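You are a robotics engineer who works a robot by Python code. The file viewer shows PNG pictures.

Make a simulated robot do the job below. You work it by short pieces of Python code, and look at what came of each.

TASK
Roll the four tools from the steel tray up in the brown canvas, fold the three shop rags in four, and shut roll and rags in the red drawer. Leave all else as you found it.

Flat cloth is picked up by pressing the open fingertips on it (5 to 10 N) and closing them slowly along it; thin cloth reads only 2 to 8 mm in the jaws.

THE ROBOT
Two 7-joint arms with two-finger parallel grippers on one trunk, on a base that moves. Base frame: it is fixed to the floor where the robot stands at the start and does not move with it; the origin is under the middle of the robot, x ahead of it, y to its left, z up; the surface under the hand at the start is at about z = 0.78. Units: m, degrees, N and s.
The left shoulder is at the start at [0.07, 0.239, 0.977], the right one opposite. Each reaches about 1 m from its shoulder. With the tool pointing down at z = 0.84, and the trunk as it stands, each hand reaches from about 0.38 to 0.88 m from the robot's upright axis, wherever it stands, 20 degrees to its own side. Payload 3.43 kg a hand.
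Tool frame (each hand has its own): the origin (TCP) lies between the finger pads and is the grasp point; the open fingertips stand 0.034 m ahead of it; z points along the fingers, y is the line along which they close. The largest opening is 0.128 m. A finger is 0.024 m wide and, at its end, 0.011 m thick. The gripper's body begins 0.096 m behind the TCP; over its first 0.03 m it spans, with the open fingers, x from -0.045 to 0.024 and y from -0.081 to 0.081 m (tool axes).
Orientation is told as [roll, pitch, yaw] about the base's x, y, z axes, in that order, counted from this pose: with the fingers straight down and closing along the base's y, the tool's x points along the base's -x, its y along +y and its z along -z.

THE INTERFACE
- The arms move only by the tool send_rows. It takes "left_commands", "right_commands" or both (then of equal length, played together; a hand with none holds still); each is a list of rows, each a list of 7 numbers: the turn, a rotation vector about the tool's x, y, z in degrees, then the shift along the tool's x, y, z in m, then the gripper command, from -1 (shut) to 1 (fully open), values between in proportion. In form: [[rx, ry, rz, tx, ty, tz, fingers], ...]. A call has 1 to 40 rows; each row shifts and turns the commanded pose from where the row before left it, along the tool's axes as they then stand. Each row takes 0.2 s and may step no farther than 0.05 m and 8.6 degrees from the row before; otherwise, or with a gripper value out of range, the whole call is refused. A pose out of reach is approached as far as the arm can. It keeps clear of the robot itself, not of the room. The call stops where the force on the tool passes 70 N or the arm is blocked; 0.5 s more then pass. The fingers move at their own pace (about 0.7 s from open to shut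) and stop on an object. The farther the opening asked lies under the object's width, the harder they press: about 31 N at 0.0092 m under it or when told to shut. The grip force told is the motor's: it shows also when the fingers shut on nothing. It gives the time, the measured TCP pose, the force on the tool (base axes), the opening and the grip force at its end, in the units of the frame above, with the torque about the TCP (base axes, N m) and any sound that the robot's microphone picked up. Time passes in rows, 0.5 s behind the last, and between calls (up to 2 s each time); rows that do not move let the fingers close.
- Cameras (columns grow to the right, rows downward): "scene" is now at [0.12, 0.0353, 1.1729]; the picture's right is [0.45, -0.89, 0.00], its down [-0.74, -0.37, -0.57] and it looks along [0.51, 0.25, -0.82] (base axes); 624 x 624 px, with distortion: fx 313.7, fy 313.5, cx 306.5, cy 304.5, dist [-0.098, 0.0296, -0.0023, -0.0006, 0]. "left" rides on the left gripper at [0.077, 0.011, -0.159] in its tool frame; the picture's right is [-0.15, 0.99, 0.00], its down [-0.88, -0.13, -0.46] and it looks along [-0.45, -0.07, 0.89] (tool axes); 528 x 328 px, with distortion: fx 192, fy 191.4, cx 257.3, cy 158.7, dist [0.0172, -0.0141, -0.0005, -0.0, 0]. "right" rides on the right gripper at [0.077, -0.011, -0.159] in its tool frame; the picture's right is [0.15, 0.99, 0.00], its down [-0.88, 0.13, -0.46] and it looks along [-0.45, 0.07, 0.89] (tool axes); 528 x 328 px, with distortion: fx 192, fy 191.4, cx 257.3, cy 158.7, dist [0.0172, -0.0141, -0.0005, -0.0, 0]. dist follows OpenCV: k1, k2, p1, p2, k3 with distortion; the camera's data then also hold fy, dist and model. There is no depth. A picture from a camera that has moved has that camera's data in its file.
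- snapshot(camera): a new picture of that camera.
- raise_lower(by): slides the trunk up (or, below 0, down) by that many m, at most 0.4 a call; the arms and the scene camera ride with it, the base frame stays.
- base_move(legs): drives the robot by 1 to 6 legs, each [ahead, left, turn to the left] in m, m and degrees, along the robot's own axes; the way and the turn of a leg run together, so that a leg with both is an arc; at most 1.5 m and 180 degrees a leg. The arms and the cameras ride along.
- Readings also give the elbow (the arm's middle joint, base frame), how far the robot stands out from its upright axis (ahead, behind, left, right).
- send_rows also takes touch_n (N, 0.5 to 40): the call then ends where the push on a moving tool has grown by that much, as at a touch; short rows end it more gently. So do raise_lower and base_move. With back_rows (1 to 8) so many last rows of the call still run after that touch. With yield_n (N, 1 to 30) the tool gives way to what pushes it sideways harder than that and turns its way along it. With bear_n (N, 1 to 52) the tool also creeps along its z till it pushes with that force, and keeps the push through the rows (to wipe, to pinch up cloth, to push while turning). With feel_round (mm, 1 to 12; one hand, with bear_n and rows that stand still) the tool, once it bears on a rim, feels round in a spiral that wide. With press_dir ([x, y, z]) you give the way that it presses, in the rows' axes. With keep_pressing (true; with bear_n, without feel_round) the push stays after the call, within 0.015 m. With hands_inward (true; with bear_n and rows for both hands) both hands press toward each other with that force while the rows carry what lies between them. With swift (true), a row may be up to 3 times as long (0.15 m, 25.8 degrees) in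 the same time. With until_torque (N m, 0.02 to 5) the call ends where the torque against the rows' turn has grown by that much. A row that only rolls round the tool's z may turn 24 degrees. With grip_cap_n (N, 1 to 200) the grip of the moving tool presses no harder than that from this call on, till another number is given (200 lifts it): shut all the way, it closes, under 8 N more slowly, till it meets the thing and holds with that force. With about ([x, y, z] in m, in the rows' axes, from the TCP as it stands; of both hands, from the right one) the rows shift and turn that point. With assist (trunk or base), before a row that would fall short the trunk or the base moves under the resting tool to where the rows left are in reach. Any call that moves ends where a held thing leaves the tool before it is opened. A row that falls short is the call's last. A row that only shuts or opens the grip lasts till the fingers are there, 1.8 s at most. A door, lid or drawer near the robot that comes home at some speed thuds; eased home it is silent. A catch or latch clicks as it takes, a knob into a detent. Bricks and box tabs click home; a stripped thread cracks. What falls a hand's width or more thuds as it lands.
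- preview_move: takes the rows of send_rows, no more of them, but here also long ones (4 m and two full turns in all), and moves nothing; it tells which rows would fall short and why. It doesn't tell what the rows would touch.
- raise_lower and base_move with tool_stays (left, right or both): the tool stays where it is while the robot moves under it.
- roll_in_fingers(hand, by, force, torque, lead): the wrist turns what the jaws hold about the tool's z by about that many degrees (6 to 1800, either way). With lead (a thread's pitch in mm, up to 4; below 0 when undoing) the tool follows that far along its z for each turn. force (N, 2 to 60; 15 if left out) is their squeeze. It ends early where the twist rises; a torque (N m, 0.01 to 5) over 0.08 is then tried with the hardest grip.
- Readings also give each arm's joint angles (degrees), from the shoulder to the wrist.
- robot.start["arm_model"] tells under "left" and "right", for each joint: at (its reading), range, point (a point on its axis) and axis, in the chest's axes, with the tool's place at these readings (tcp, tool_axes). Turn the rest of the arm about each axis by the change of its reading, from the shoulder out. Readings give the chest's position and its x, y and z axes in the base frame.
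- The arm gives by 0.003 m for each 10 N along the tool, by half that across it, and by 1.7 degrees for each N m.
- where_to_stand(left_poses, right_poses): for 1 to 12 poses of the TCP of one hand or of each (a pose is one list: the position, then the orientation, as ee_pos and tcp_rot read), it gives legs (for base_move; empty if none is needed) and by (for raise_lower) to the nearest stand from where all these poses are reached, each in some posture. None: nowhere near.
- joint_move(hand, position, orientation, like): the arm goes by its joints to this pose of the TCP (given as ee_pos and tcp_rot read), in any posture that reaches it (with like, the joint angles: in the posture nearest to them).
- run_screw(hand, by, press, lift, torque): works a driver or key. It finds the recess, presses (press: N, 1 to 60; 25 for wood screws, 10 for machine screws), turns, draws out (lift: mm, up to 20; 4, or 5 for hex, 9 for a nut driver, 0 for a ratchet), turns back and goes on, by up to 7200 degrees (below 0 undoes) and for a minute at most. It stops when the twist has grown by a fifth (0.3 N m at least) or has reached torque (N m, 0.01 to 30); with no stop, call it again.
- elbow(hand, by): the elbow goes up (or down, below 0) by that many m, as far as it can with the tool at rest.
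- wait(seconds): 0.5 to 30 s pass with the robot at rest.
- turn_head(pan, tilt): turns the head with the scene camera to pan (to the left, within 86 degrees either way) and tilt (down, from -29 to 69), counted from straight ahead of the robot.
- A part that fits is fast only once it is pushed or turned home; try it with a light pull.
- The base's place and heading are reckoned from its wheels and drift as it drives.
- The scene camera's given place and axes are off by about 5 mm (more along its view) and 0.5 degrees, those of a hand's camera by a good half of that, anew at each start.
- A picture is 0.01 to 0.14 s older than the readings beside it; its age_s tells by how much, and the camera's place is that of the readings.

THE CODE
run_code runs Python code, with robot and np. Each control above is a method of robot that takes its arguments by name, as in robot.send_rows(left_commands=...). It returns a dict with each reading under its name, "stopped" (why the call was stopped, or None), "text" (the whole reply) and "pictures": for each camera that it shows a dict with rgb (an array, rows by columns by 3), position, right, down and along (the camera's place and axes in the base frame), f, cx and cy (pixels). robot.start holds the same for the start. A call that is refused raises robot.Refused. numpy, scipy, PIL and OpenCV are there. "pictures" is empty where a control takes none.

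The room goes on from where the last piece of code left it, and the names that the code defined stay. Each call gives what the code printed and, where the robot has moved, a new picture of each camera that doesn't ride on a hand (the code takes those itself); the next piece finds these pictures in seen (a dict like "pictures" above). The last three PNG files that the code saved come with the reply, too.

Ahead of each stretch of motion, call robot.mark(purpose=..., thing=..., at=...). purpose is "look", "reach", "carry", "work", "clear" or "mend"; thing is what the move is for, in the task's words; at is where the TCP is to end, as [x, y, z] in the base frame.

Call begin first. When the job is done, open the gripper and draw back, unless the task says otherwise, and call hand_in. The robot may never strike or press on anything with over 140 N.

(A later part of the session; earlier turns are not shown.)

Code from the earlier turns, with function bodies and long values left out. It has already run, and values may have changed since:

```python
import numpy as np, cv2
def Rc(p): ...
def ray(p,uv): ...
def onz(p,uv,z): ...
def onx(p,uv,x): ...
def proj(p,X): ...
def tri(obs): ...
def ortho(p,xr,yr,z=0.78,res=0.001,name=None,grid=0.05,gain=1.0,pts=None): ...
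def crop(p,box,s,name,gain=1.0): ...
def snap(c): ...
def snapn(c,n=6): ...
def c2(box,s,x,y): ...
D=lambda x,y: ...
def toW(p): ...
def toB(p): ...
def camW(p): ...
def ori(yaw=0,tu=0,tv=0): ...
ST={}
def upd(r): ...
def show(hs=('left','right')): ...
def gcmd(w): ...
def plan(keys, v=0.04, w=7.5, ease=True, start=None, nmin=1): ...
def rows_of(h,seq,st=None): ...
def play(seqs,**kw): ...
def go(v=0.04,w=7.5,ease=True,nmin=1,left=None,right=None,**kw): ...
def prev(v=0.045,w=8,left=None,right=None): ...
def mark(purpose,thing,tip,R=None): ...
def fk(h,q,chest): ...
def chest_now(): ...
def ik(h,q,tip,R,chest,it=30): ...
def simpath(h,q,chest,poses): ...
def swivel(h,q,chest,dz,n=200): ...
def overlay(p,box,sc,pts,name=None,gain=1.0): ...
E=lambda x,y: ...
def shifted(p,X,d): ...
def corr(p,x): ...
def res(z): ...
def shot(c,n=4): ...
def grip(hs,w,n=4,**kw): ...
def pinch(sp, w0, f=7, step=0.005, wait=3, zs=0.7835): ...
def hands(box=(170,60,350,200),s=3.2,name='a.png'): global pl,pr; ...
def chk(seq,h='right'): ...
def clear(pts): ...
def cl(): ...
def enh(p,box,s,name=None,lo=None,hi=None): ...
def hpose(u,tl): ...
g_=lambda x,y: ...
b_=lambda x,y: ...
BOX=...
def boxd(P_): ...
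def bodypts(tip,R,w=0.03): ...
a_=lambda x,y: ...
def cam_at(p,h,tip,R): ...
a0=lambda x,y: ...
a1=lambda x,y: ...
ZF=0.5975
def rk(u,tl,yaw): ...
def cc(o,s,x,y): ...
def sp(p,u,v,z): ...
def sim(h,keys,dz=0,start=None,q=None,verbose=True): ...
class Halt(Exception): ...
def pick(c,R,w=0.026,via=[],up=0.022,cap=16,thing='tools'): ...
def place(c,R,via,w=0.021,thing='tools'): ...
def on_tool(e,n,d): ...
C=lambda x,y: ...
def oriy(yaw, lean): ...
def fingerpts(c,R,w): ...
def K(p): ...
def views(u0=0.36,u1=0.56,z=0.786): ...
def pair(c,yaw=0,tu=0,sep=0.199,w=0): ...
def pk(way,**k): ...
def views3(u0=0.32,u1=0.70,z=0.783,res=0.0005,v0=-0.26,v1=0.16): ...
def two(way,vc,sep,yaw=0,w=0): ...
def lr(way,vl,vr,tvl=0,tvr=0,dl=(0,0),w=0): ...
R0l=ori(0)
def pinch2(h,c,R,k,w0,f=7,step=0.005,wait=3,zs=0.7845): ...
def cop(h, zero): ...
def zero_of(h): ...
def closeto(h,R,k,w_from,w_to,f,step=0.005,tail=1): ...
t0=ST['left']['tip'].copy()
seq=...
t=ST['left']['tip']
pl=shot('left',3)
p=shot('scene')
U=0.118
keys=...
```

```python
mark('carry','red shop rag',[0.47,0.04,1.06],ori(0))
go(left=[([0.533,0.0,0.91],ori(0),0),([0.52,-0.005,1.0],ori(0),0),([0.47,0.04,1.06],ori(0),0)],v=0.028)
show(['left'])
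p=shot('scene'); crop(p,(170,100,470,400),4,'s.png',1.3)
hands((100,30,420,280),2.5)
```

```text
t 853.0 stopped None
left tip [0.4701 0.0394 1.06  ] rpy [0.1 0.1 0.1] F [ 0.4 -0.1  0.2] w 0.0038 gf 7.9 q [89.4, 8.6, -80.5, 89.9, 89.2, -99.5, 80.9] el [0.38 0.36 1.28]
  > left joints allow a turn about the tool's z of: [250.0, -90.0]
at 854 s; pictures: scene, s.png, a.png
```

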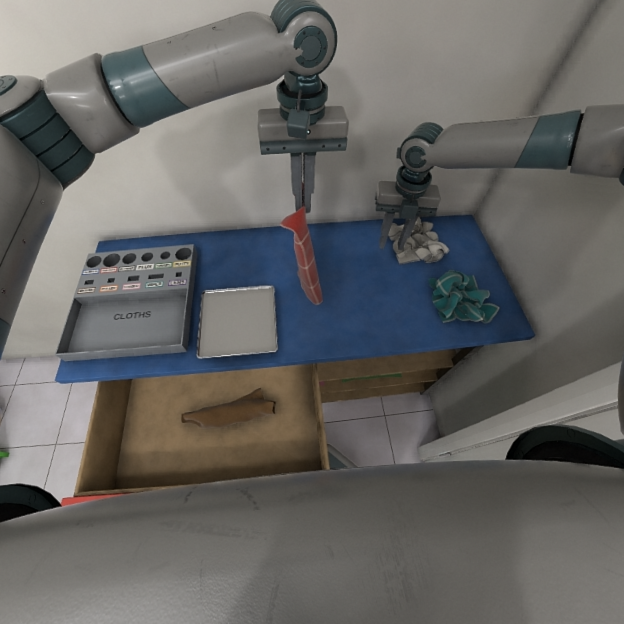

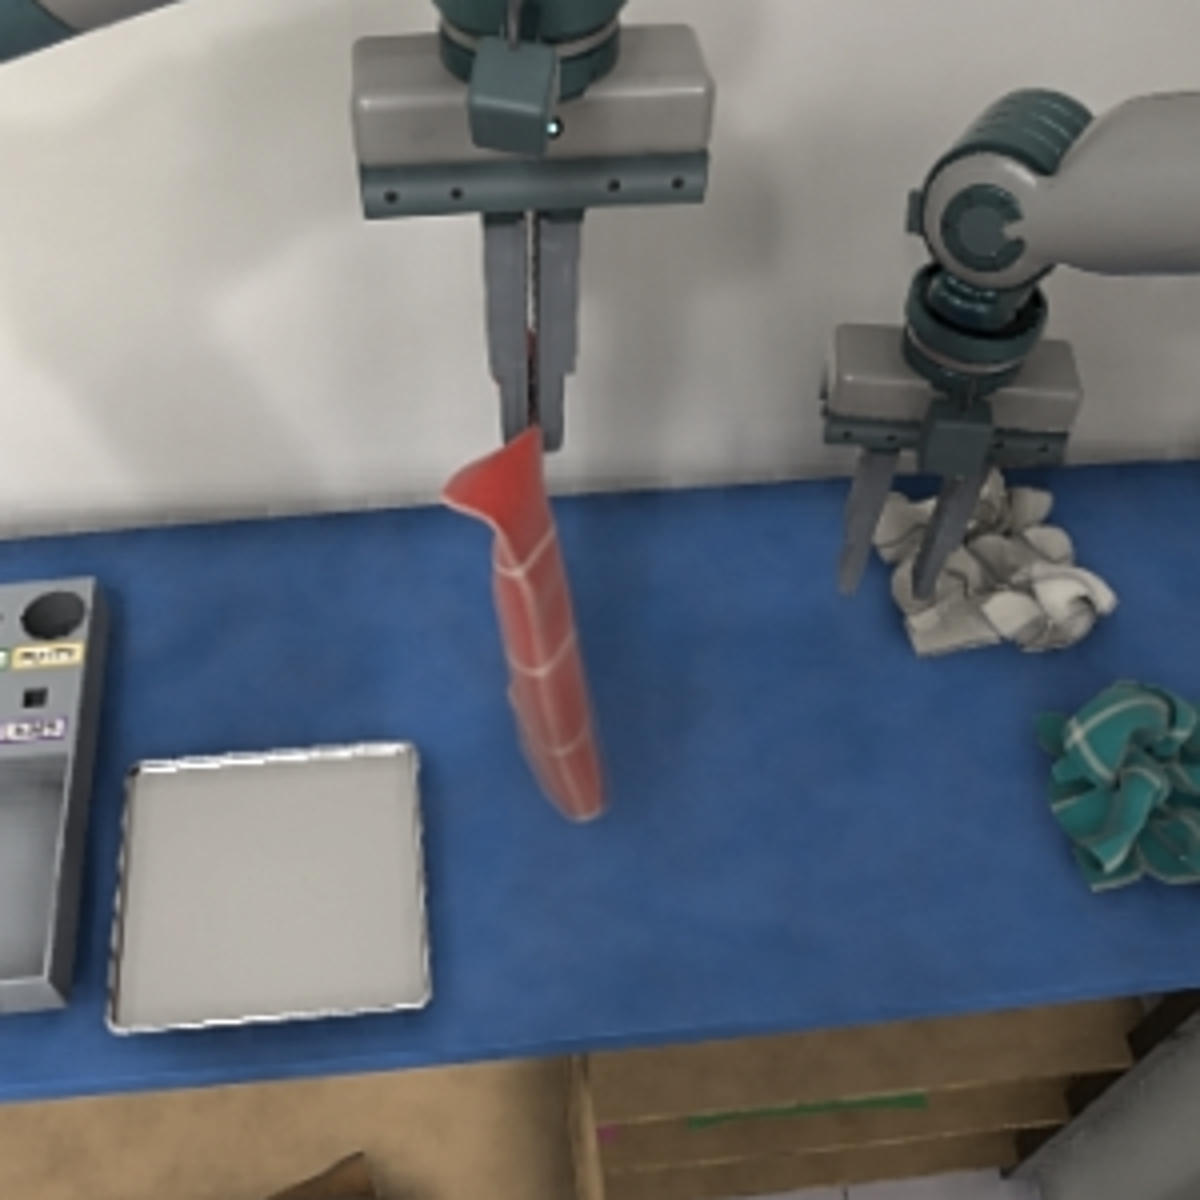

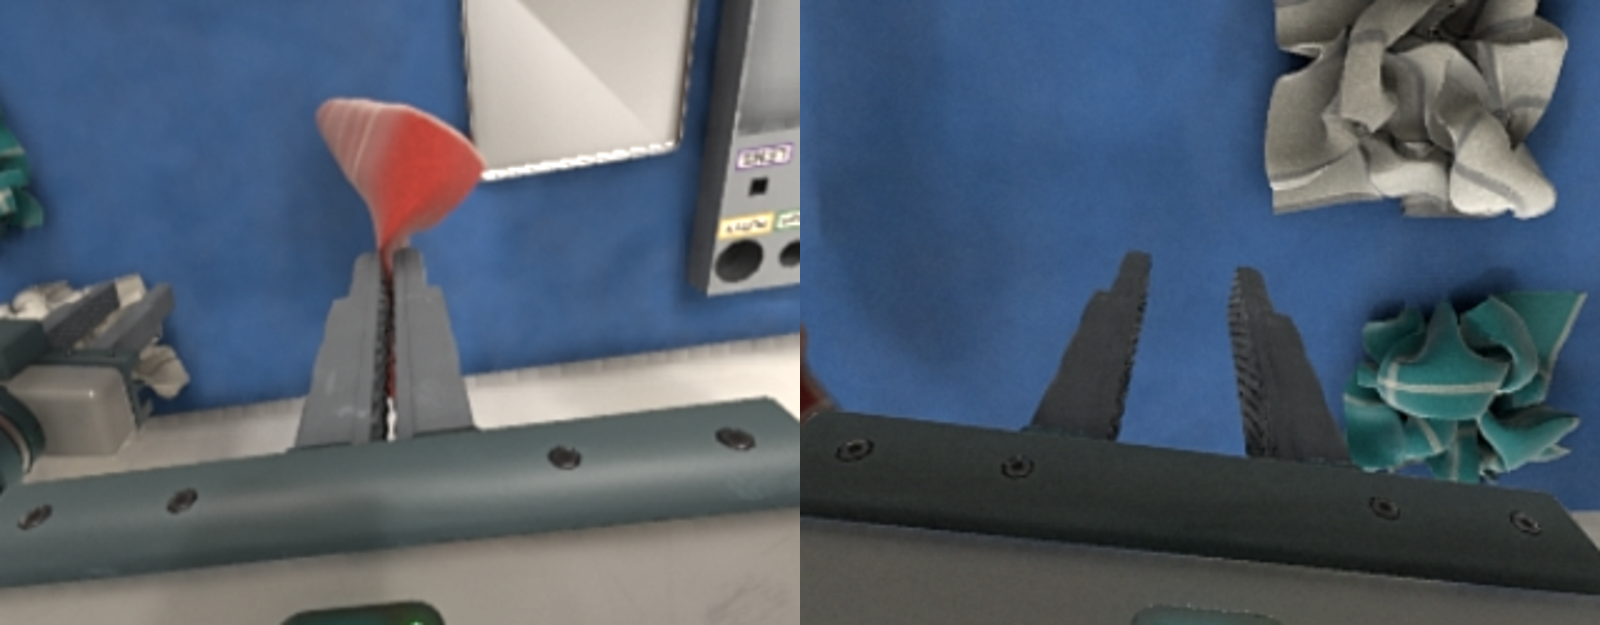

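```python
print(tri([(p,(590/4+170,818/4+100)),(pl,(320/2.5+100,108/2.5+30))]))
print(tri([(p,(445/4+170,495/4+100)),(pl,(484/2.5+100,165/2.5+30))]))
print(tri([(p,(520/4+170,575/4+100)),(pl,(400/2.5+100,108/2.5+30))]))
ortho(p,(0.0,0.32),(0.0,0.60),z=ZF,res=0.0005,grid=0.02,gain=1.4,name='s.png')
U=0.12
keys=[([0.36,0.22,1.07],ori(0),0),([0.26,0.43,1.07],ori(0,-2,-4),0),([0.17,0.52,1.03],ori(0,-5,-11),0),([0.135,0.525,0.92],ori(0,-5,-13),0),([U,0.525,0.83],ori(0,-5,-13),0),
 ([U,0.49,0.795],ori(0,-5,-13),0),([U,0.42,0.735],ori(0,-5,-10),0),([U,0.365,0.695],ori(0,-5,0),0),([U,0.42,0.68],ori(0,-5,10),0),([U,0.47,0.635],ori(0,-5,18),0),([U,0.49,0.61],ori(0,-5,21),0),([U,0.52,0.61],ori(0,-5,24),0.016)]
q,out=sim('left',keys)
for k in keys: print(np.round(k[0],3),boxd(bodypts(np.array(k[0]),k[1],0.02)))
prev(left=keys)
```

```text
(array([ 0.4087, -0.0014,  0.8099]), [array([ 4. , -0.9]), array([ 4.7, -1.1])])
(array([0.4292, 0.0804, 1.0635]), [array([-0.1, -0. ]), array([-0.2, -0. ])])
(array([0.4068, 0.0507, 1.0324]), [array([-1., -0.]), array([-1.7,  0.1])])
left [0.36 0.22 1.07] clear 0.203 err 0.000 [  88.   35.  -76.  124.   96. -101.   89.] [0.32 0.55 1.27]
left [0.26 0.43 1.07] clear 0.311 err 0.000 [ 83.  75. -70. 138. 103. -98.  64.] [0.09 0.73 1.27]
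left [0.17 0.52 1.03] clear 0.406 err 0.000 [ 76. 101. -75. 138. 105. -86.  37.] [-0.09  0.75  1.3 ]
left [0.135 0.525 0.92 ] clear 0.475 err 0.000 [ 67. 103. -91. 138.  90. -67.  31.] [-0.11  0.75  1.31]
left [0.12  0.525 0.83 ] clear 0.505 err 0.000 [  60.   98. -103.  133.   77.  -53.   34.] [-0.08  0.75  1.29]
left [0.12  0.49  0.795] clear 0.517 err 0.000 [  58.   91. -107.  134.   67.  -50.   45.] [-0.04  0.75  1.26]
left [0.12  0.42  0.735] clear 0.517 err 0.000 [  52.   76. -110.  135.   47.  -53.   70.] [0.05 0.73 1.19]
left [0.12  0.365 0.695] clear 0.516 err 0.000 [  47.   58. -110.  134.   37.  -71.   89.] [0.13 0.67 1.1 ]
left [0.12 0.42 0.68] clear 0.516 err 0.000 [  47.   58. -112.  131.   35.  -78.   89.] [0.13 0.67 1.1 ]
left [0.12  0.47  0.635] clear 0.517 err 0.000 [  45.   56. -114.  122.   32.  -78.   88.] [0.13 0.66 1.08]
left [0.12 0.49 0.61] clear 0.517 err 0.000 [  43.   55. -115.  117.   31.  -78.   88.] [0.13 0.66 1.07]
left [0.12 0.52 0.61] clear 0.517 err 0.000 [  44.   56. -116.  115.   31.  -78.   87.] [0.12 0.66 1.08]
[0.36 0.22 1.07] [0.325, 0.461, 0.392, 0.465, 0.294]
[0.26 0.43 1.07] [0.322, 0.401, 0.515, 0.367, 0.285]
[0.17 0.52 1.03] [0.293, 0.324, 0.564, 0.312, 0.273]
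[0.135 0.525 0.92 ] [0.21, 0.207, 0.514, 0.201, 0.212]
[0.12  0.525 0.83 ] [0.162, 0.12, 0.484, 0.111, 0.185]
[0.12  0.49  0.795] [0.149, 0.093, 0.442, 0.078, 0.166]
[0.12  0.42  0.735] [0.121, 0.065, 0.351, 0.09, 0.148]
[0.12  0.365 0.695] [0.11, 0.065, 0.259, 0.124, 0.145]
[0.12 0.42 0.68] [0.103, 0.065, 0.286, 0.098, 0.14]
[0.12  0.47  0.635] [0.095, 0.042, 0.302, 0.05, 0.132]
[0.12 0.49 0.61] [0.09, 0.013, 0.31, 0.027, 0.13]
[0.12 0.52 0.61] [0.09, 0.007, 0.332, 0.011, 0.13]
27 rows: every row is in reach
at 856 s; pictures: scene, s.png
```

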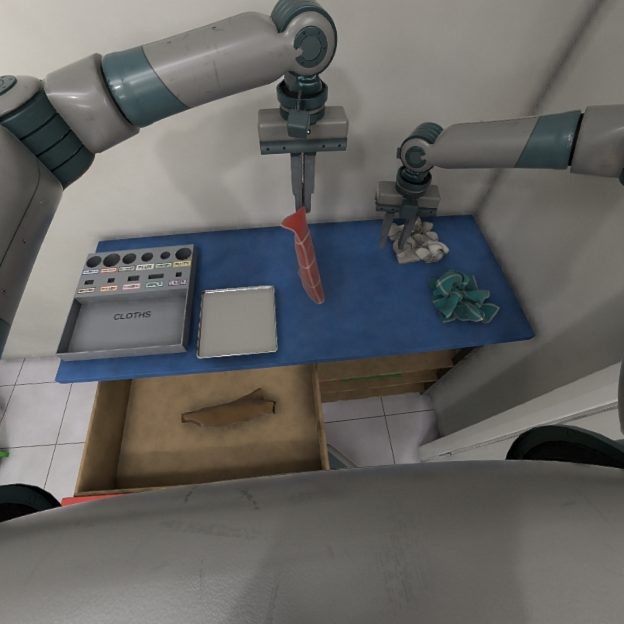

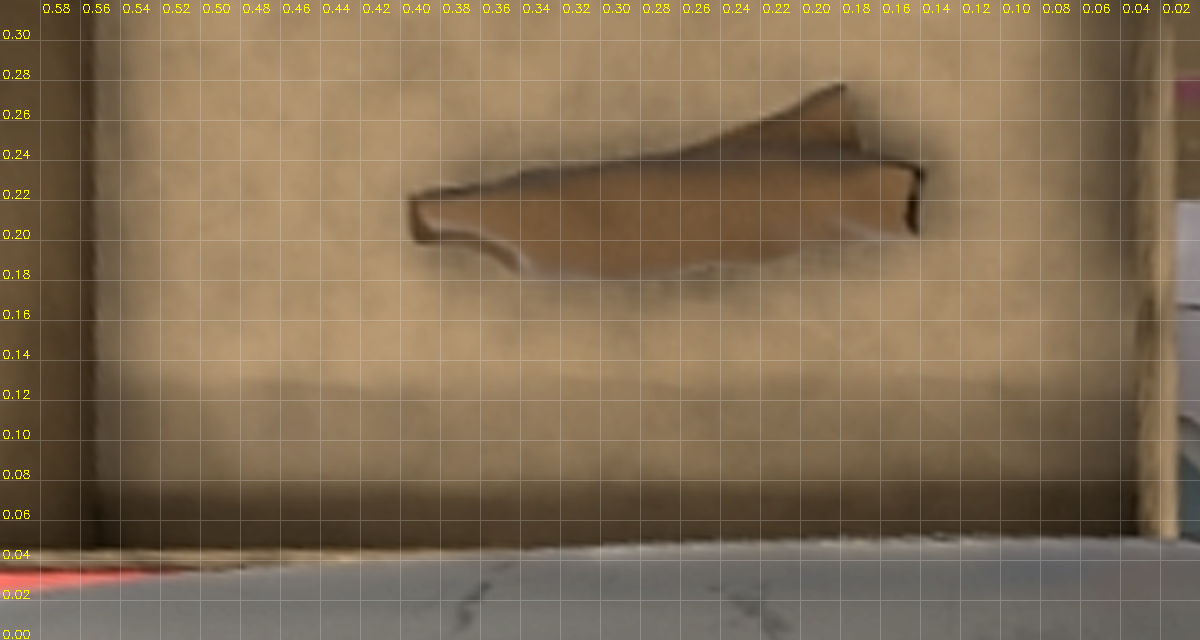

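```python
p=shot('scene'); crop(p,(250,190,370,330),8,'s.png',1.4)
pl=shot('left'); crop(pl,(200,50,320,150),8,'a.png',1.4)
pr=shot('right'); crop(pr,(0,0,528,328),2.5,'b.png',1.4)
```

```text
at 856 s; pictures: s.png, a.png, b.png
```

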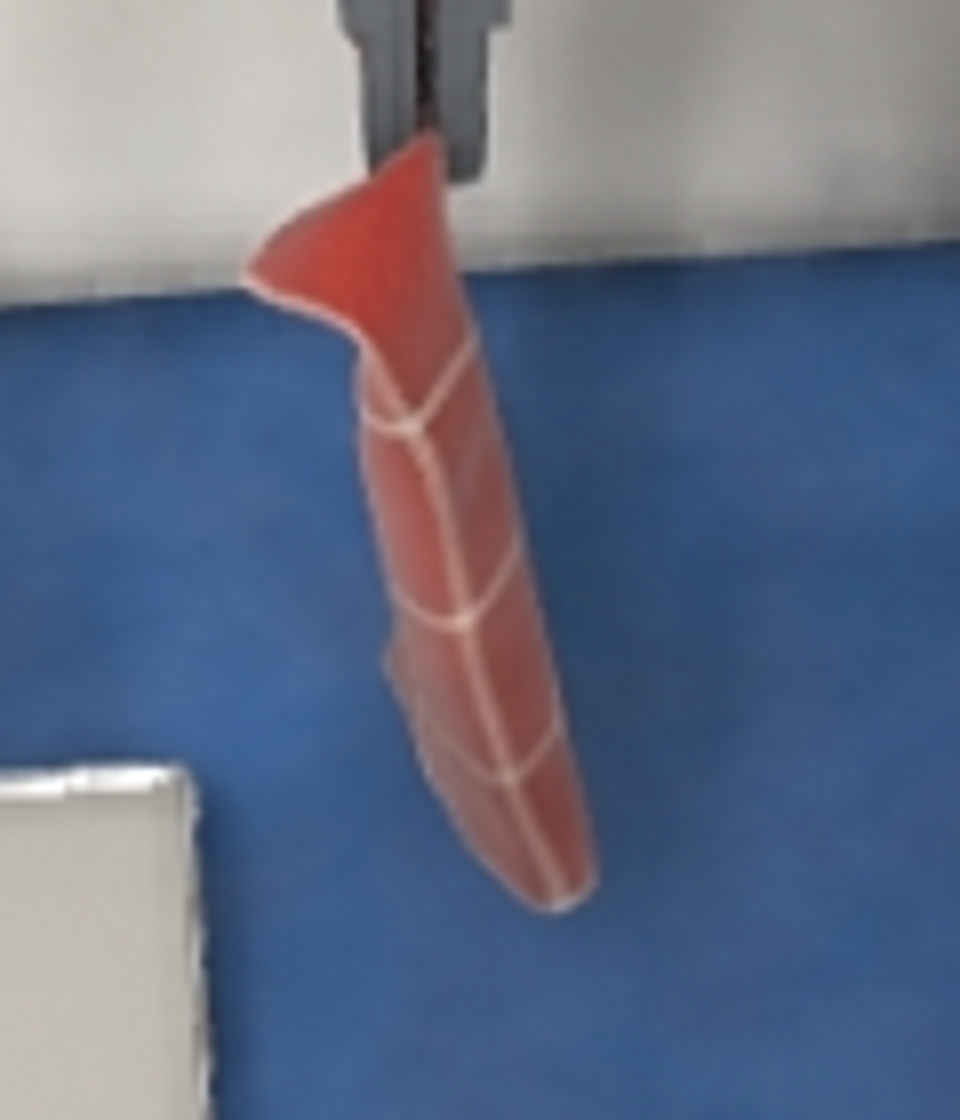

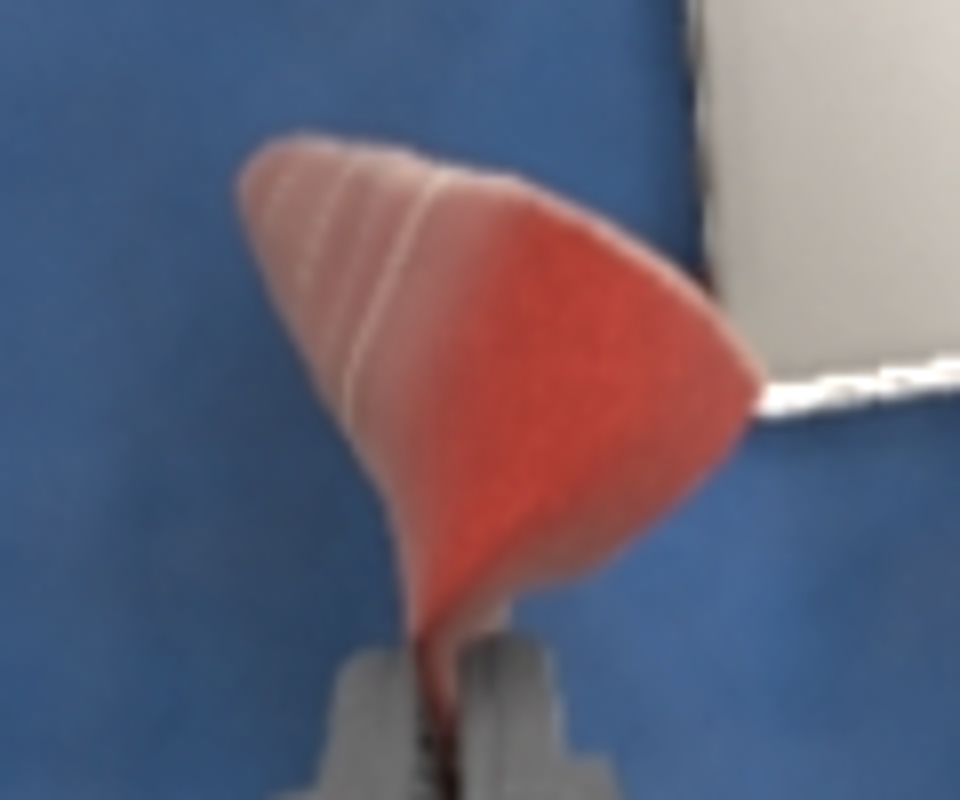

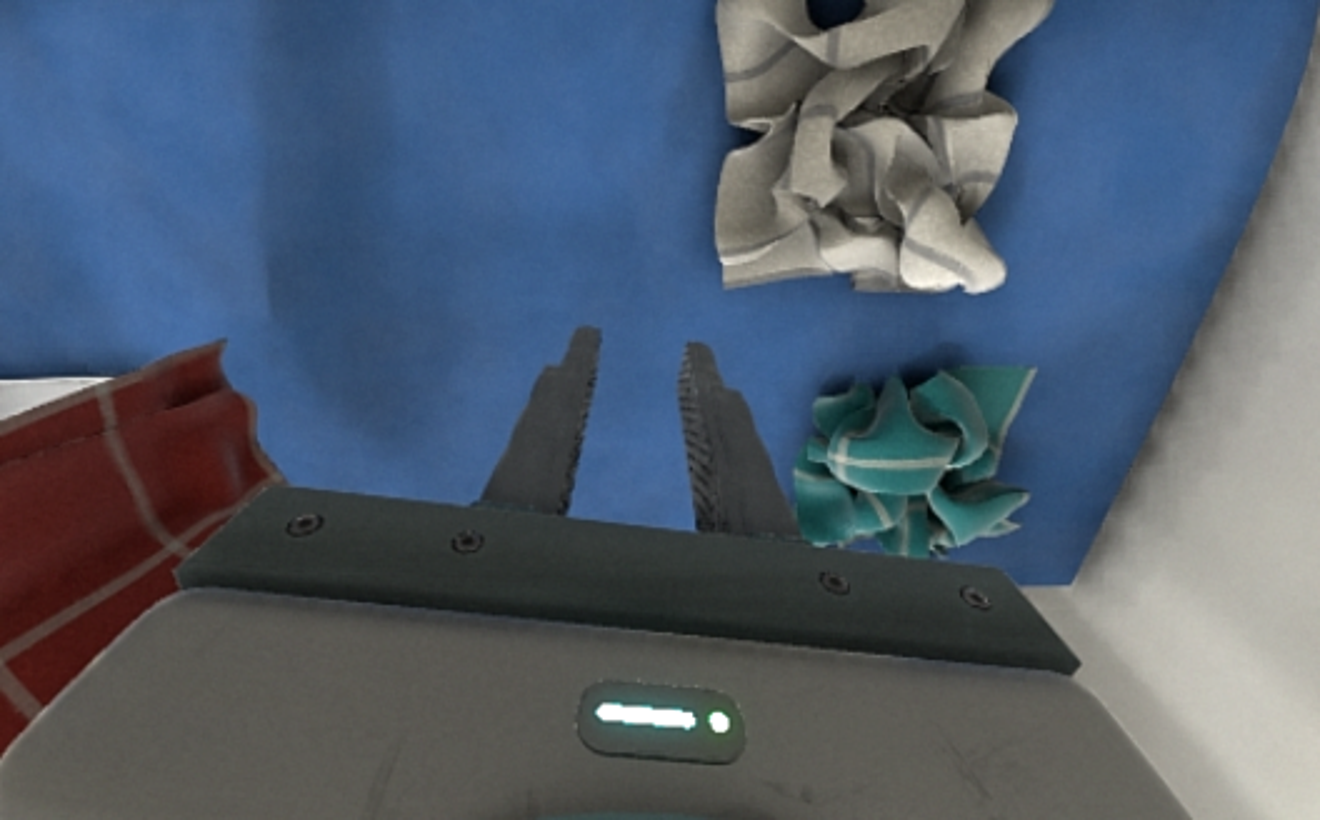

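```python
for xy in[(410,428),(462,622),(510,780),(560,910)]:
    print(onx(p,c2((250,190),8,*xy),0.407))
print(tri([(p,c2((250,190),8,388,660)),(pr,(224/2.5,342/2.5))]))
```

```text
[0.407  0.0473 1.0336]
[0.407  0.0349 0.9602]
[0.407  0.0209 0.8873]
[0.407  0.0039 0.8151]
(array([0.5185, 0.0488, 0.8015]), [array([-0.5, -0.5]), array([1.7, 0.6])])
at 856 s; pictures: none, as the robot has not moved
```

```python
keys=[([0.36,0.20,1.095],ori(-4),0),([0.26,0.40,1.095],ori(-10,-2,-3),0),([0.185,0.505,1.065],ori(-15,-3,-9),0),([0.15,0.525,0.98],ori(-18,-4,-12),0),([0.135,0.533,0.885],ori(-18,-4,-12),0)]
prev(left=keys)
q,out=sim('left',keys)
if max(o[1] for o in out)<0.002:
    mark('carry','red shop rag',keys[-1][0],keys[-1][1])
    go(left=keys,v=0.028)
    show(['left'])
    robot.wait(seconds=1.0)
    p=shot('scene'); crop(p,(0,200,300,520),4,'s.png',1.4)
    pl=shot('left'); crop(pl,(100,0,420,240),4,'a.png',1.4)
```

```text
17 rows: every row is in reach
left [0.36  0.2   1.095] clear 0.205 err 0.000 [  90.   32.  -75.  122.   98. -103.   87.] [0.33 0.53 1.29]
left [0.26  0.4   1.095] clear 0.311 err 0.000 [  86.   68.  -67.  139.  107. -101.   62.] [0.14 0.71 1.28]
left [0.185 0.505 1.065] clear 0.405 err 0.000 [ 78.  97. -68. 140. 107. -91.  29.] [-0.07  0.75  1.3 ]
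left [0.15  0.525 0.98 ] clear 0.469 err 0.000 [ 71. 104. -82. 140.  97. -76.  15.] [-0.12  0.75  1.31]
left [0.135 0.533 0.885] clear 0.495 err 0.000 [ 64. 102. -95. 136.  84. -61.  14.] [-0.1   0.75  1.3 ]
t 862.8 stopped None
left tip [0.1372 0.5347 0.8848] rpy [-12.5   0.1 -18.3] F [-0.2 -0.3 -0.1] w 0.0038 gf 7.7 q [65.8, 101.7, -96.8, 136.5, 83.2, -62.0, 14.4] el [-0.1   0.75  1.3 ]
  > left joints allow a turn about the tool's z of: [180.0, -150.0]
at 864 s; pictures: scene, s.png, a.png
```

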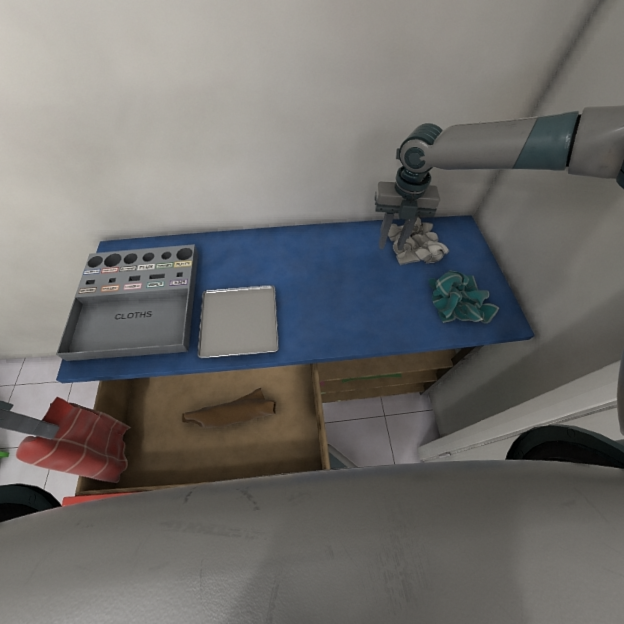

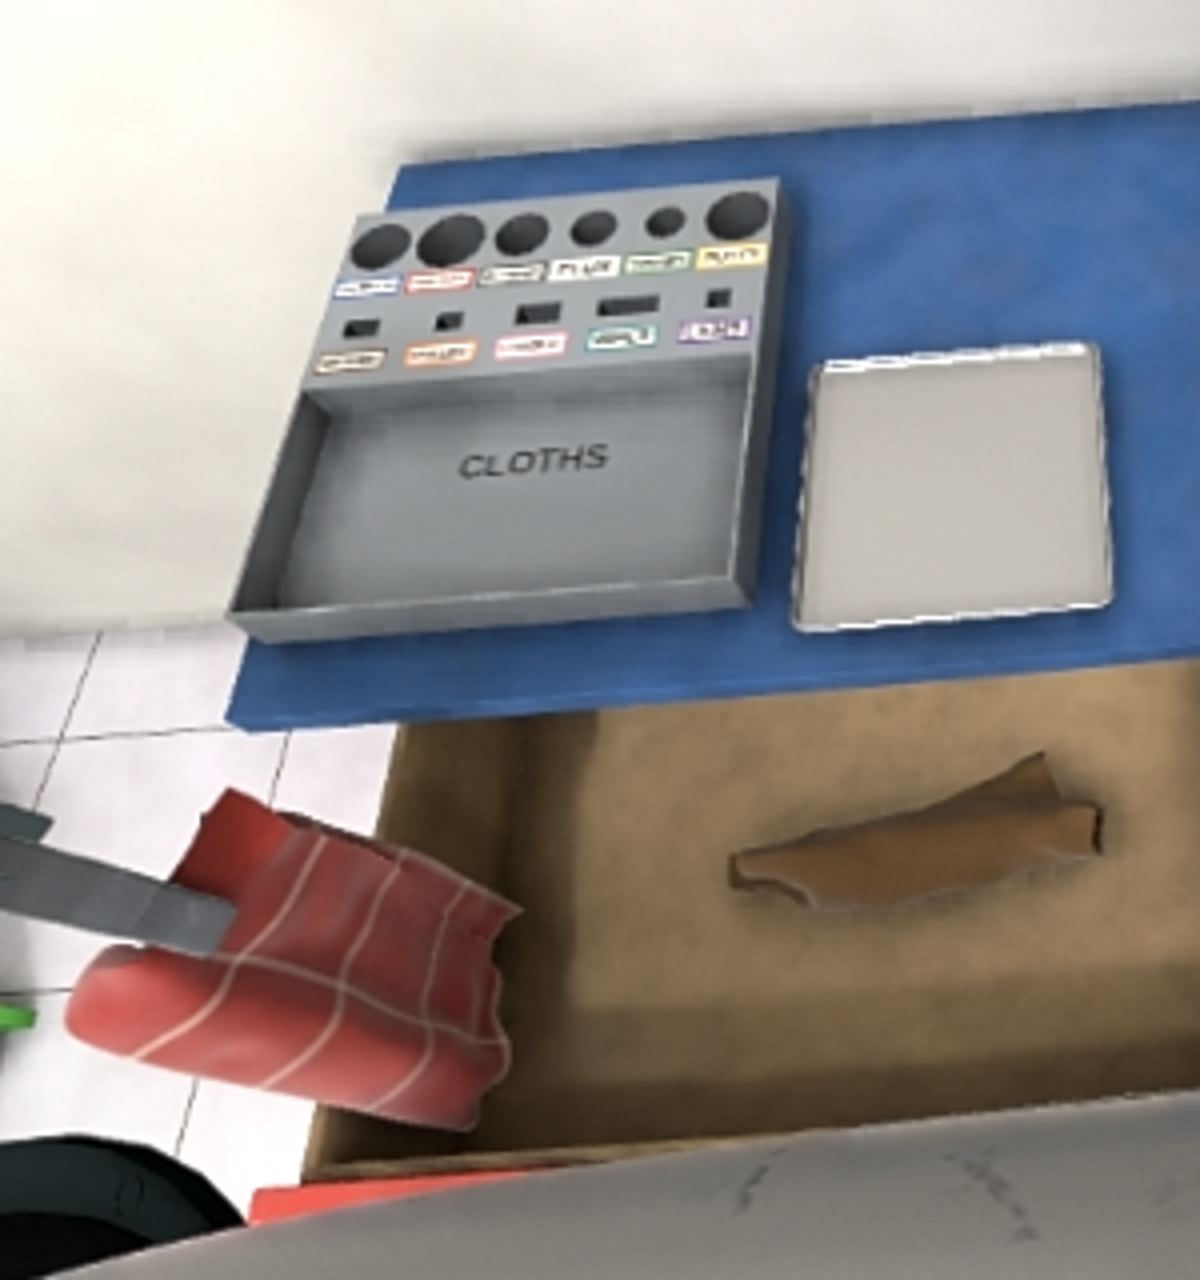

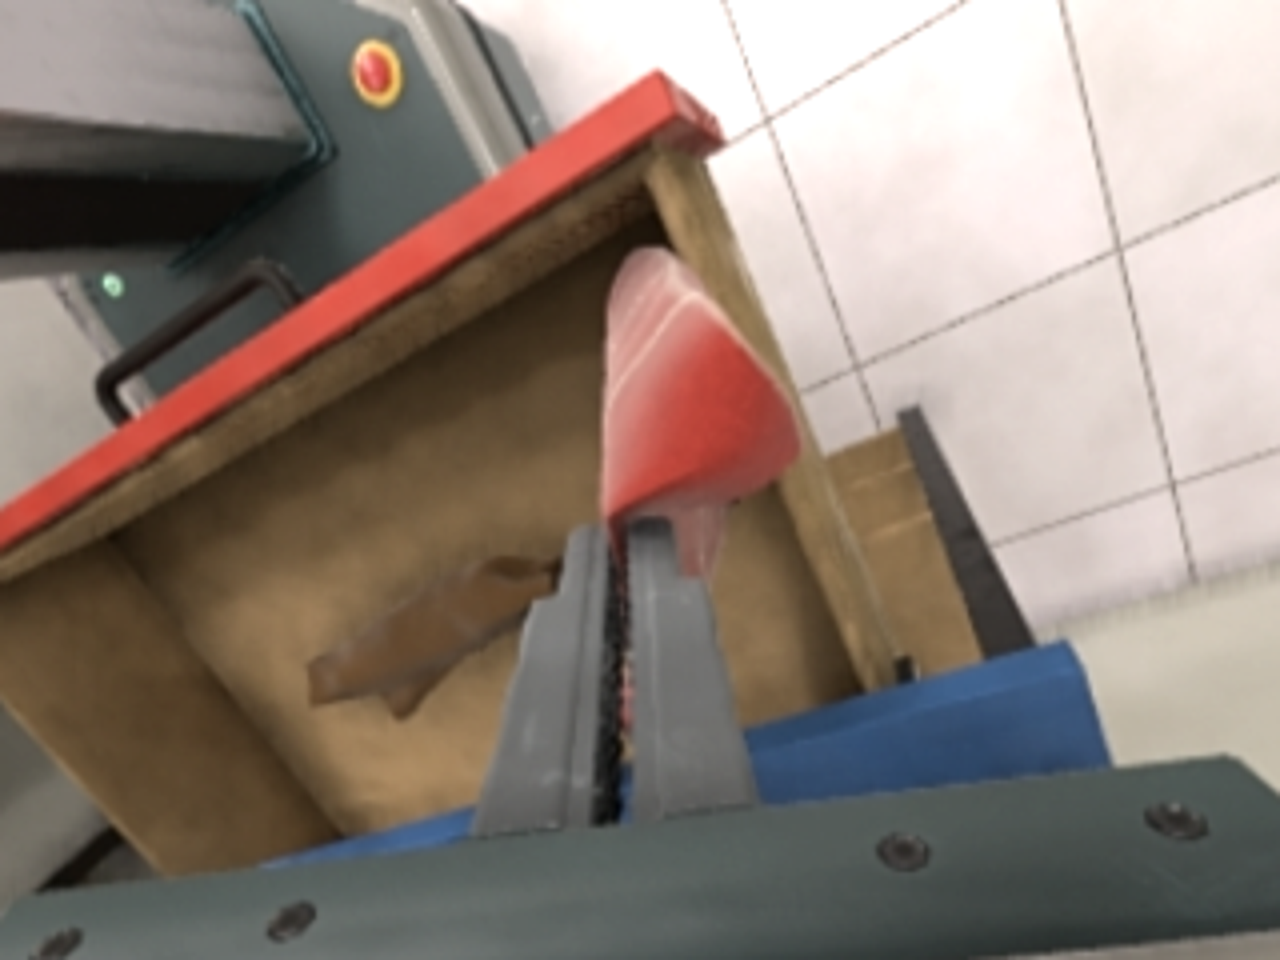

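```python
print(tri([(p,c2((0,200),4,470,1130)),(pl,c2((100,0),4,650,248))]))
for xy in[(470,1130),(508,1045),(497,965),(522,910)]:
    print([onz(p,c2((0,200),4,*xy),z) for z in(0.625,0.64,0.655)])
for xy in [(240,958),(340,990),(425,1025)]:
    print(onx(p,c2((0,200),4,*xy),0.135))
```

```text
(array([0.0582, 0.5261, 0.6379]), [array([ 0.2, -0.5]), array([-0.2, -0.6])])
[array([0.0578, 0.5332, 0.625 ]), array([0.057 , 0.5251, 0.64  ]), array([0.0561, 0.5171, 0.655 ])]
[array([0.1054, 0.5173, 0.625 ]), array([0.1037, 0.5095, 0.64  ]), array([0.102 , 0.5017, 0.655 ])]
[array([0.1543, 0.5326, 0.625 ]), array([0.1518, 0.5245, 0.64  ]), array([0.1493, 0.5165, 0.655 ])]
[array([0.1883, 0.5216, 0.625 ]), array([0.1851, 0.5137, 0.64  ]), array([0.182 , 0.5059, 0.655 ])]
[0.135  0.5732 0.8052]
[0.135  0.594  0.6865]
[0.135  0.6403 0.5108]
at 864 s; pictures: none, as the robot has not moved
```

```python
keys=[([0.137,0.531,0.858],ori(-18,-4,-12),0),([0.135,0.505,0.832],ori(-15,-4,-12),0),([0.130,0.43,0.770],ori(-6,-4,-9),0),([0.126,0.36,0.715],ori(0,-4,-3),0)]
q,out=sim('left',keys,verbose=False); print(out)
prev(left=keys)
if max(o[1] for o in out)<0.002:
    mark('work','red shop rag',keys[-1][0],keys[-1][1])
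    go(left=keys,v=0.016)
    show(['left'])
    p=shot('scene'); crop(p,(40,330,260,520),5,'s.png',1.5)
    pl=shot('left'); crop(pl,(100,0,420,240),4,'a.png',1.4)
    ortho(p,(0.02,0.28),(0.26,0.58),z=ZF+0.003,res=0.0004,grid=0.02,gain=1.6,name='b.png')
```

```text
[(np.float64(0.5043103907195818), np.float64(5.503536826281314e-06)), (np.float64(0.5053060055552734), np.float64(3.0048313740018166e-06)), (np.float64(0.507743918053329), np.float64(7.358411019099203e-06)), (np.float64(0.5124950684017076), np.float64(1.129129742773442e-05))]
6 rows: every row is in reach
t 868.3 stopped None
left tip [0.1261 0.3585 0.7154] rpy [-3.2  3.9 -0.1] F [0.  0.  0.1] w 0.0038 gf 7.9 q [49.6, 60.1, -110.5, 136.8, 36.7, -68.9, 88.8] el [0.12 0.68 1.12]
  > left joints allow a turn about the tool's z of: [280.0, -100.0]
at 868 s; pictures: scene, s.png, a.png, b.png
```

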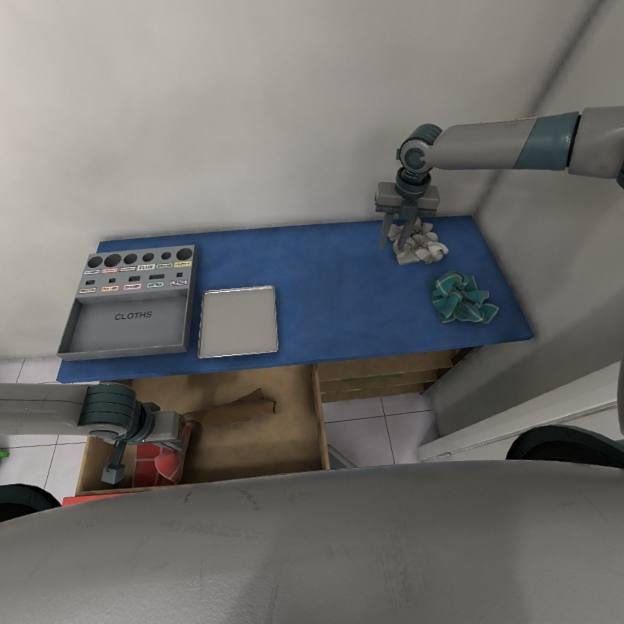

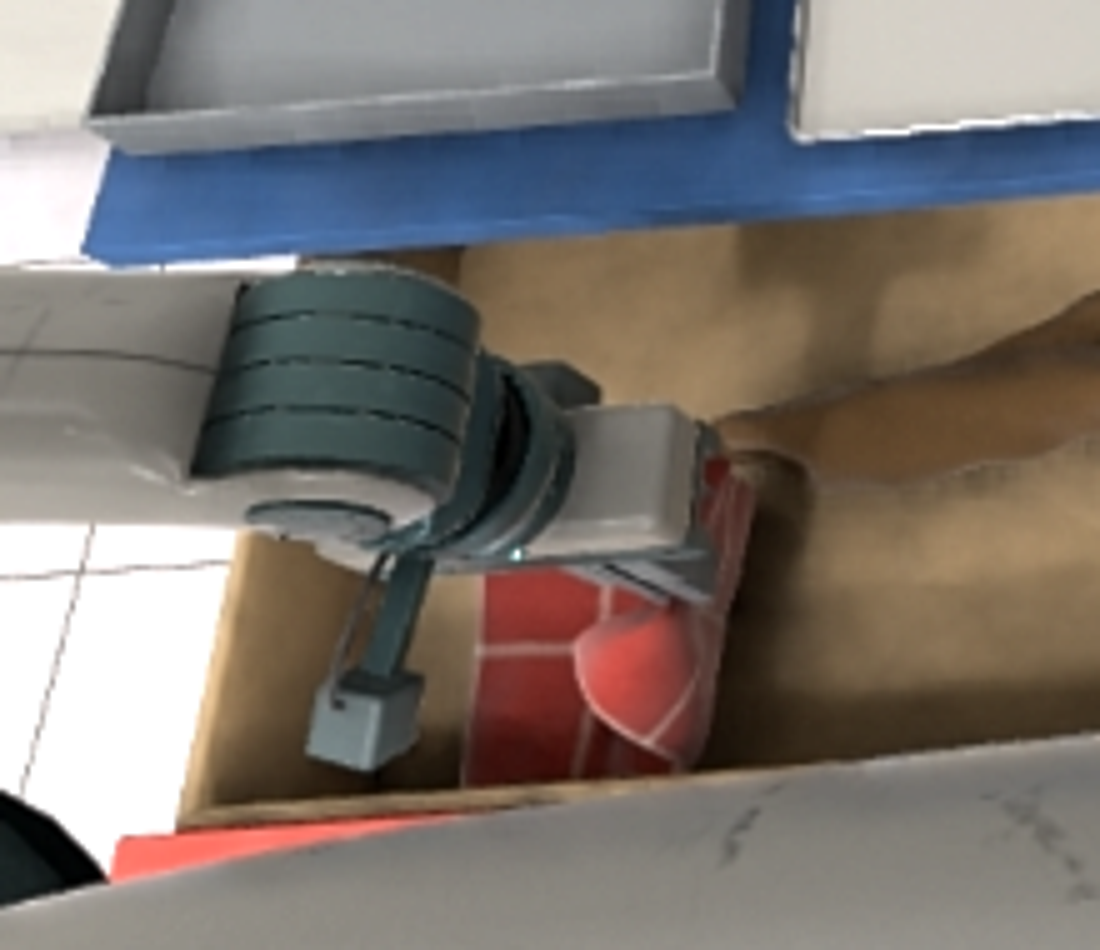

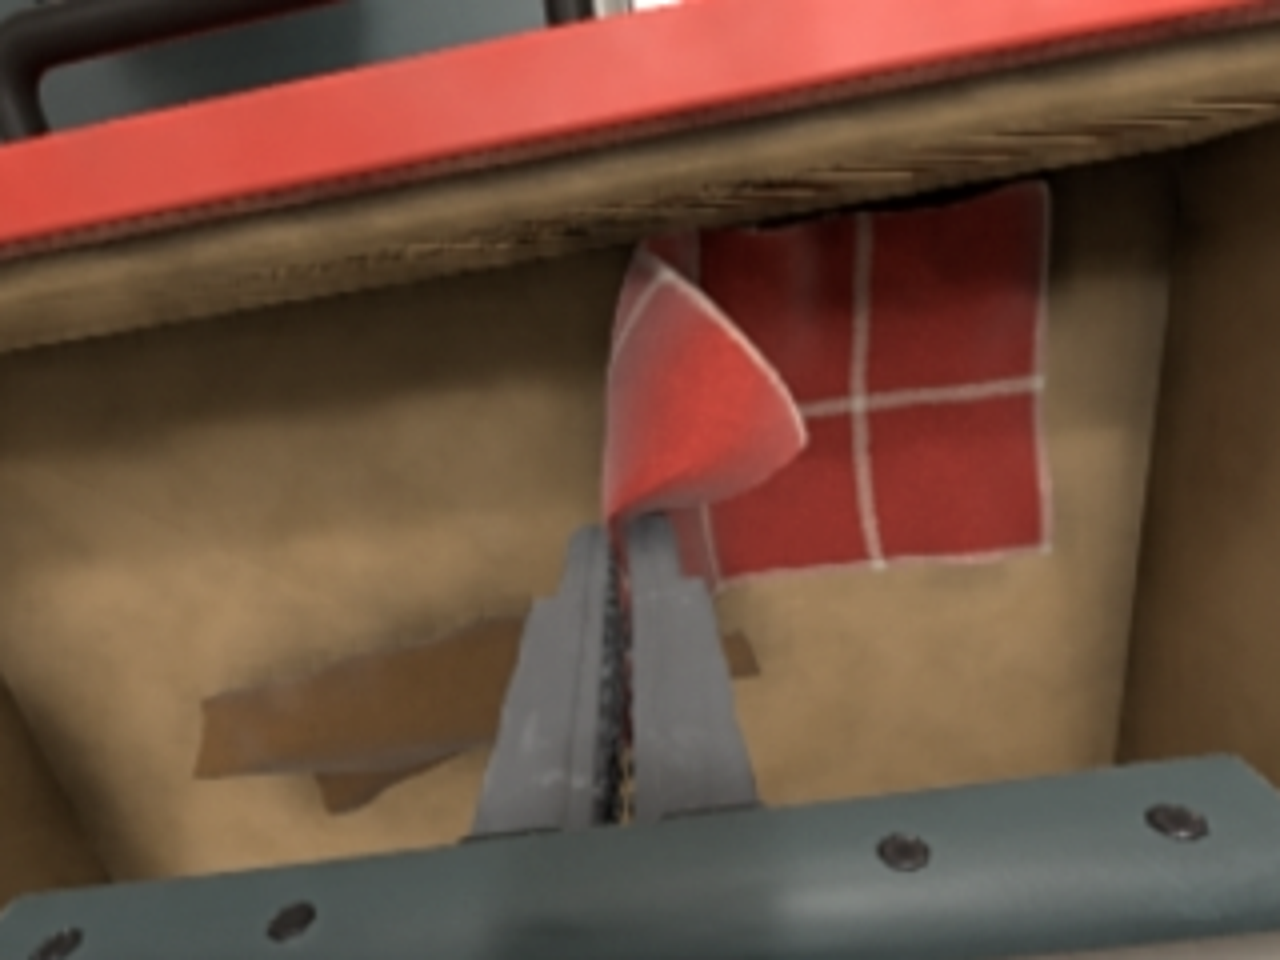

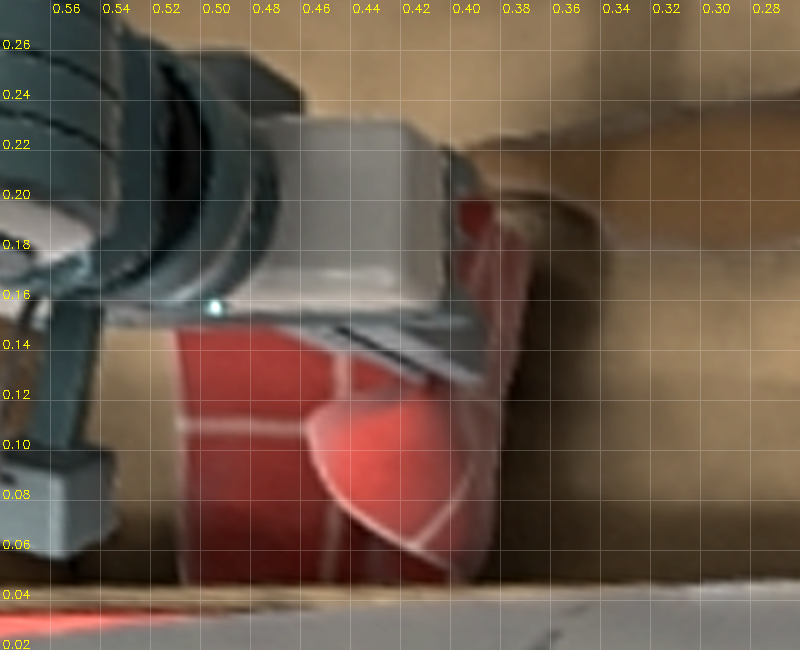

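```python
ortho(pl,(0.02,0.26),(0.28,0.57),z=ZF+0.003,res=0.0003,grid=0.02,gain=1.6,name='b.png')
for xy in[(1047,183),(1042,383),(1048,550),(866,215),(858,403),(880,567),(720,585),(700,235)]:
    print(xy,onz(pl,c2((100,0),4,*xy),ZF+0.003))
for tv in(12,15,18,21):
  for tu in(-4,-8):
    print(tv,tu,[boxd(bodypts(np.array(t),ori(0,tu,tv),w_)) for t,w_ in(([0.113,0.474,0.61],0.004),([0.113,0.505,0.608],0.02))])
```

```text
(1047, 183) [0.0468 0.506  0.6005]
(1042, 383) [0.1123 0.5084 0.6005]
(1048, 550) [0.1784 0.5148 0.6005]
(866, 215) [0.0471 0.4463 0.6005]
(858, 403) [0.11   0.4419 0.6005]
(880, 567) [0.1772 0.4488 0.6005]
(720, 585) [0.1768 0.3827 0.6005]
(700, 235) [0.0445 0.3889 0.6005]
12 -4 [[0.101, 0.024, 0.321, 0.018, 0.142], [0.1, 0.022, 0.352, 0.004, 0.142]]
12 -8 [[0.088, 0.03, 0.321, 0.017, 0.125], [0.087, 0.028, 0.352, 0.0, 0.125]]
15 -4 [[0.101, 0.02, 0.312, 0.026, 0.142], [0.1, 0.018, 0.342, 0.006, 0.141]]
15 -8 [[0.087, 0.026, 0.312, 0.025, 0.125], [0.087, 0.024, 0.342, 0.002, 0.125]]
18 -4 [[0.1, 0.016, 0.303, 0.034, 0.141], [0.1, 0.014, 0.334, 0.008, 0.141]]
18 -8 [[0.088, 0.022, 0.303, 0.033, 0.125], [0.087, 0.02, 0.334, 0.004, 0.125]]
21 -4 [[0.1, 0.011, 0.294, 0.042, 0.141], [0.1, 0.009, 0.325, 0.014, 0.141]]
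21 -8 [[0.087, 0.017, 0.294, 0.04, 0.124], [0.087, 0.015, 0.325, 0.011, 0.124]]
at 868 s; pictures: b.png
```

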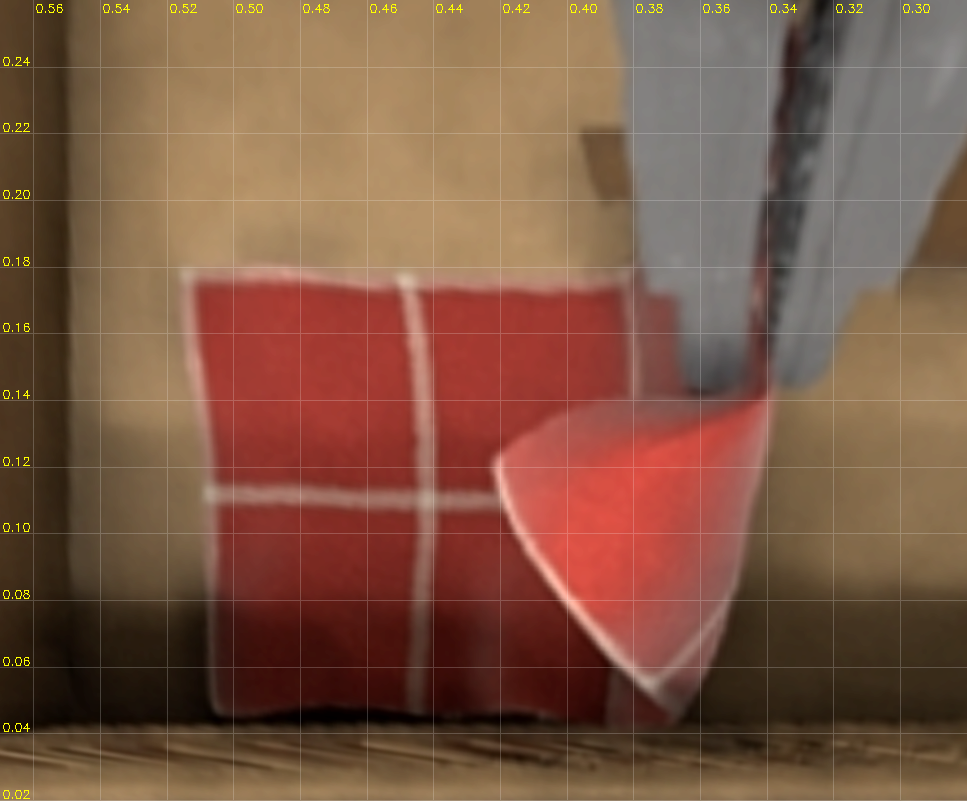

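```python
keys=[([0.122,0.375,0.712],ori(0,-3,1),0),([0.119,0.414,0.686],ori(0,-3,6),0),([0.116,0.447,0.650],ori(0,-2,10),0),([0.115,0.464,0.626],ori(0,-2,11),0),([0.115,0.472,0.616],ori(0,-2,11),0)]
for k in keys: print(boxd(bodypts(np.array(k[0]),k[1],0.004)))
q,out=sim('left',keys,verbose=False); print(np.round(out,3))
mark('work','red shop rag',keys[-1][0],keys[-1][1])
go(left=keys,v=0.014)
show(['left'])
p=shot('scene'); crop(p,(40,330,260,520),5,'s.png',1.5)
pl=shot('left'); crop(pl,(100,0,420,240),4,'a.png',1.4)
ortho(pl,(0.02,0.22),(0.32,0.57),z=ZF+0.006,res=0.0003,grid=0.02,gain=1.6,name='b.png')
```

```text
[0.119, 0.066, 0.272, 0.132, 0.149]
[0.11, 0.063, 0.29, 0.099, 0.15]
[0.112, 0.051, 0.307, 0.06, 0.148]
[0.109, 0.038, 0.316, 0.034, 0.148]
[0.107, 0.028, 0.323, 0.021, 0.148]
[[0.524 0.   ]
 [0.525 0.   ]
 [0.531 0.   ]
 [0.536 0.   ]
 [0.536 0.   ]]
t 871.3 stopped None
left tip [0.1151 0.4727 0.6154] rpy [10.9  2.1  0.2] F [ 0.1 -0.3  0.5] w 0.0038 gf 7.2 q [42.1, 59.9, -114.4, 120.4, 26.3, -67.3, 87.4] el [0.1  0.68 1.09]
  > left joints allow a turn about the tool's z of: [280.0, -190.0]
at 871 s; pictures: scene, s.png, a.png, b.png
```

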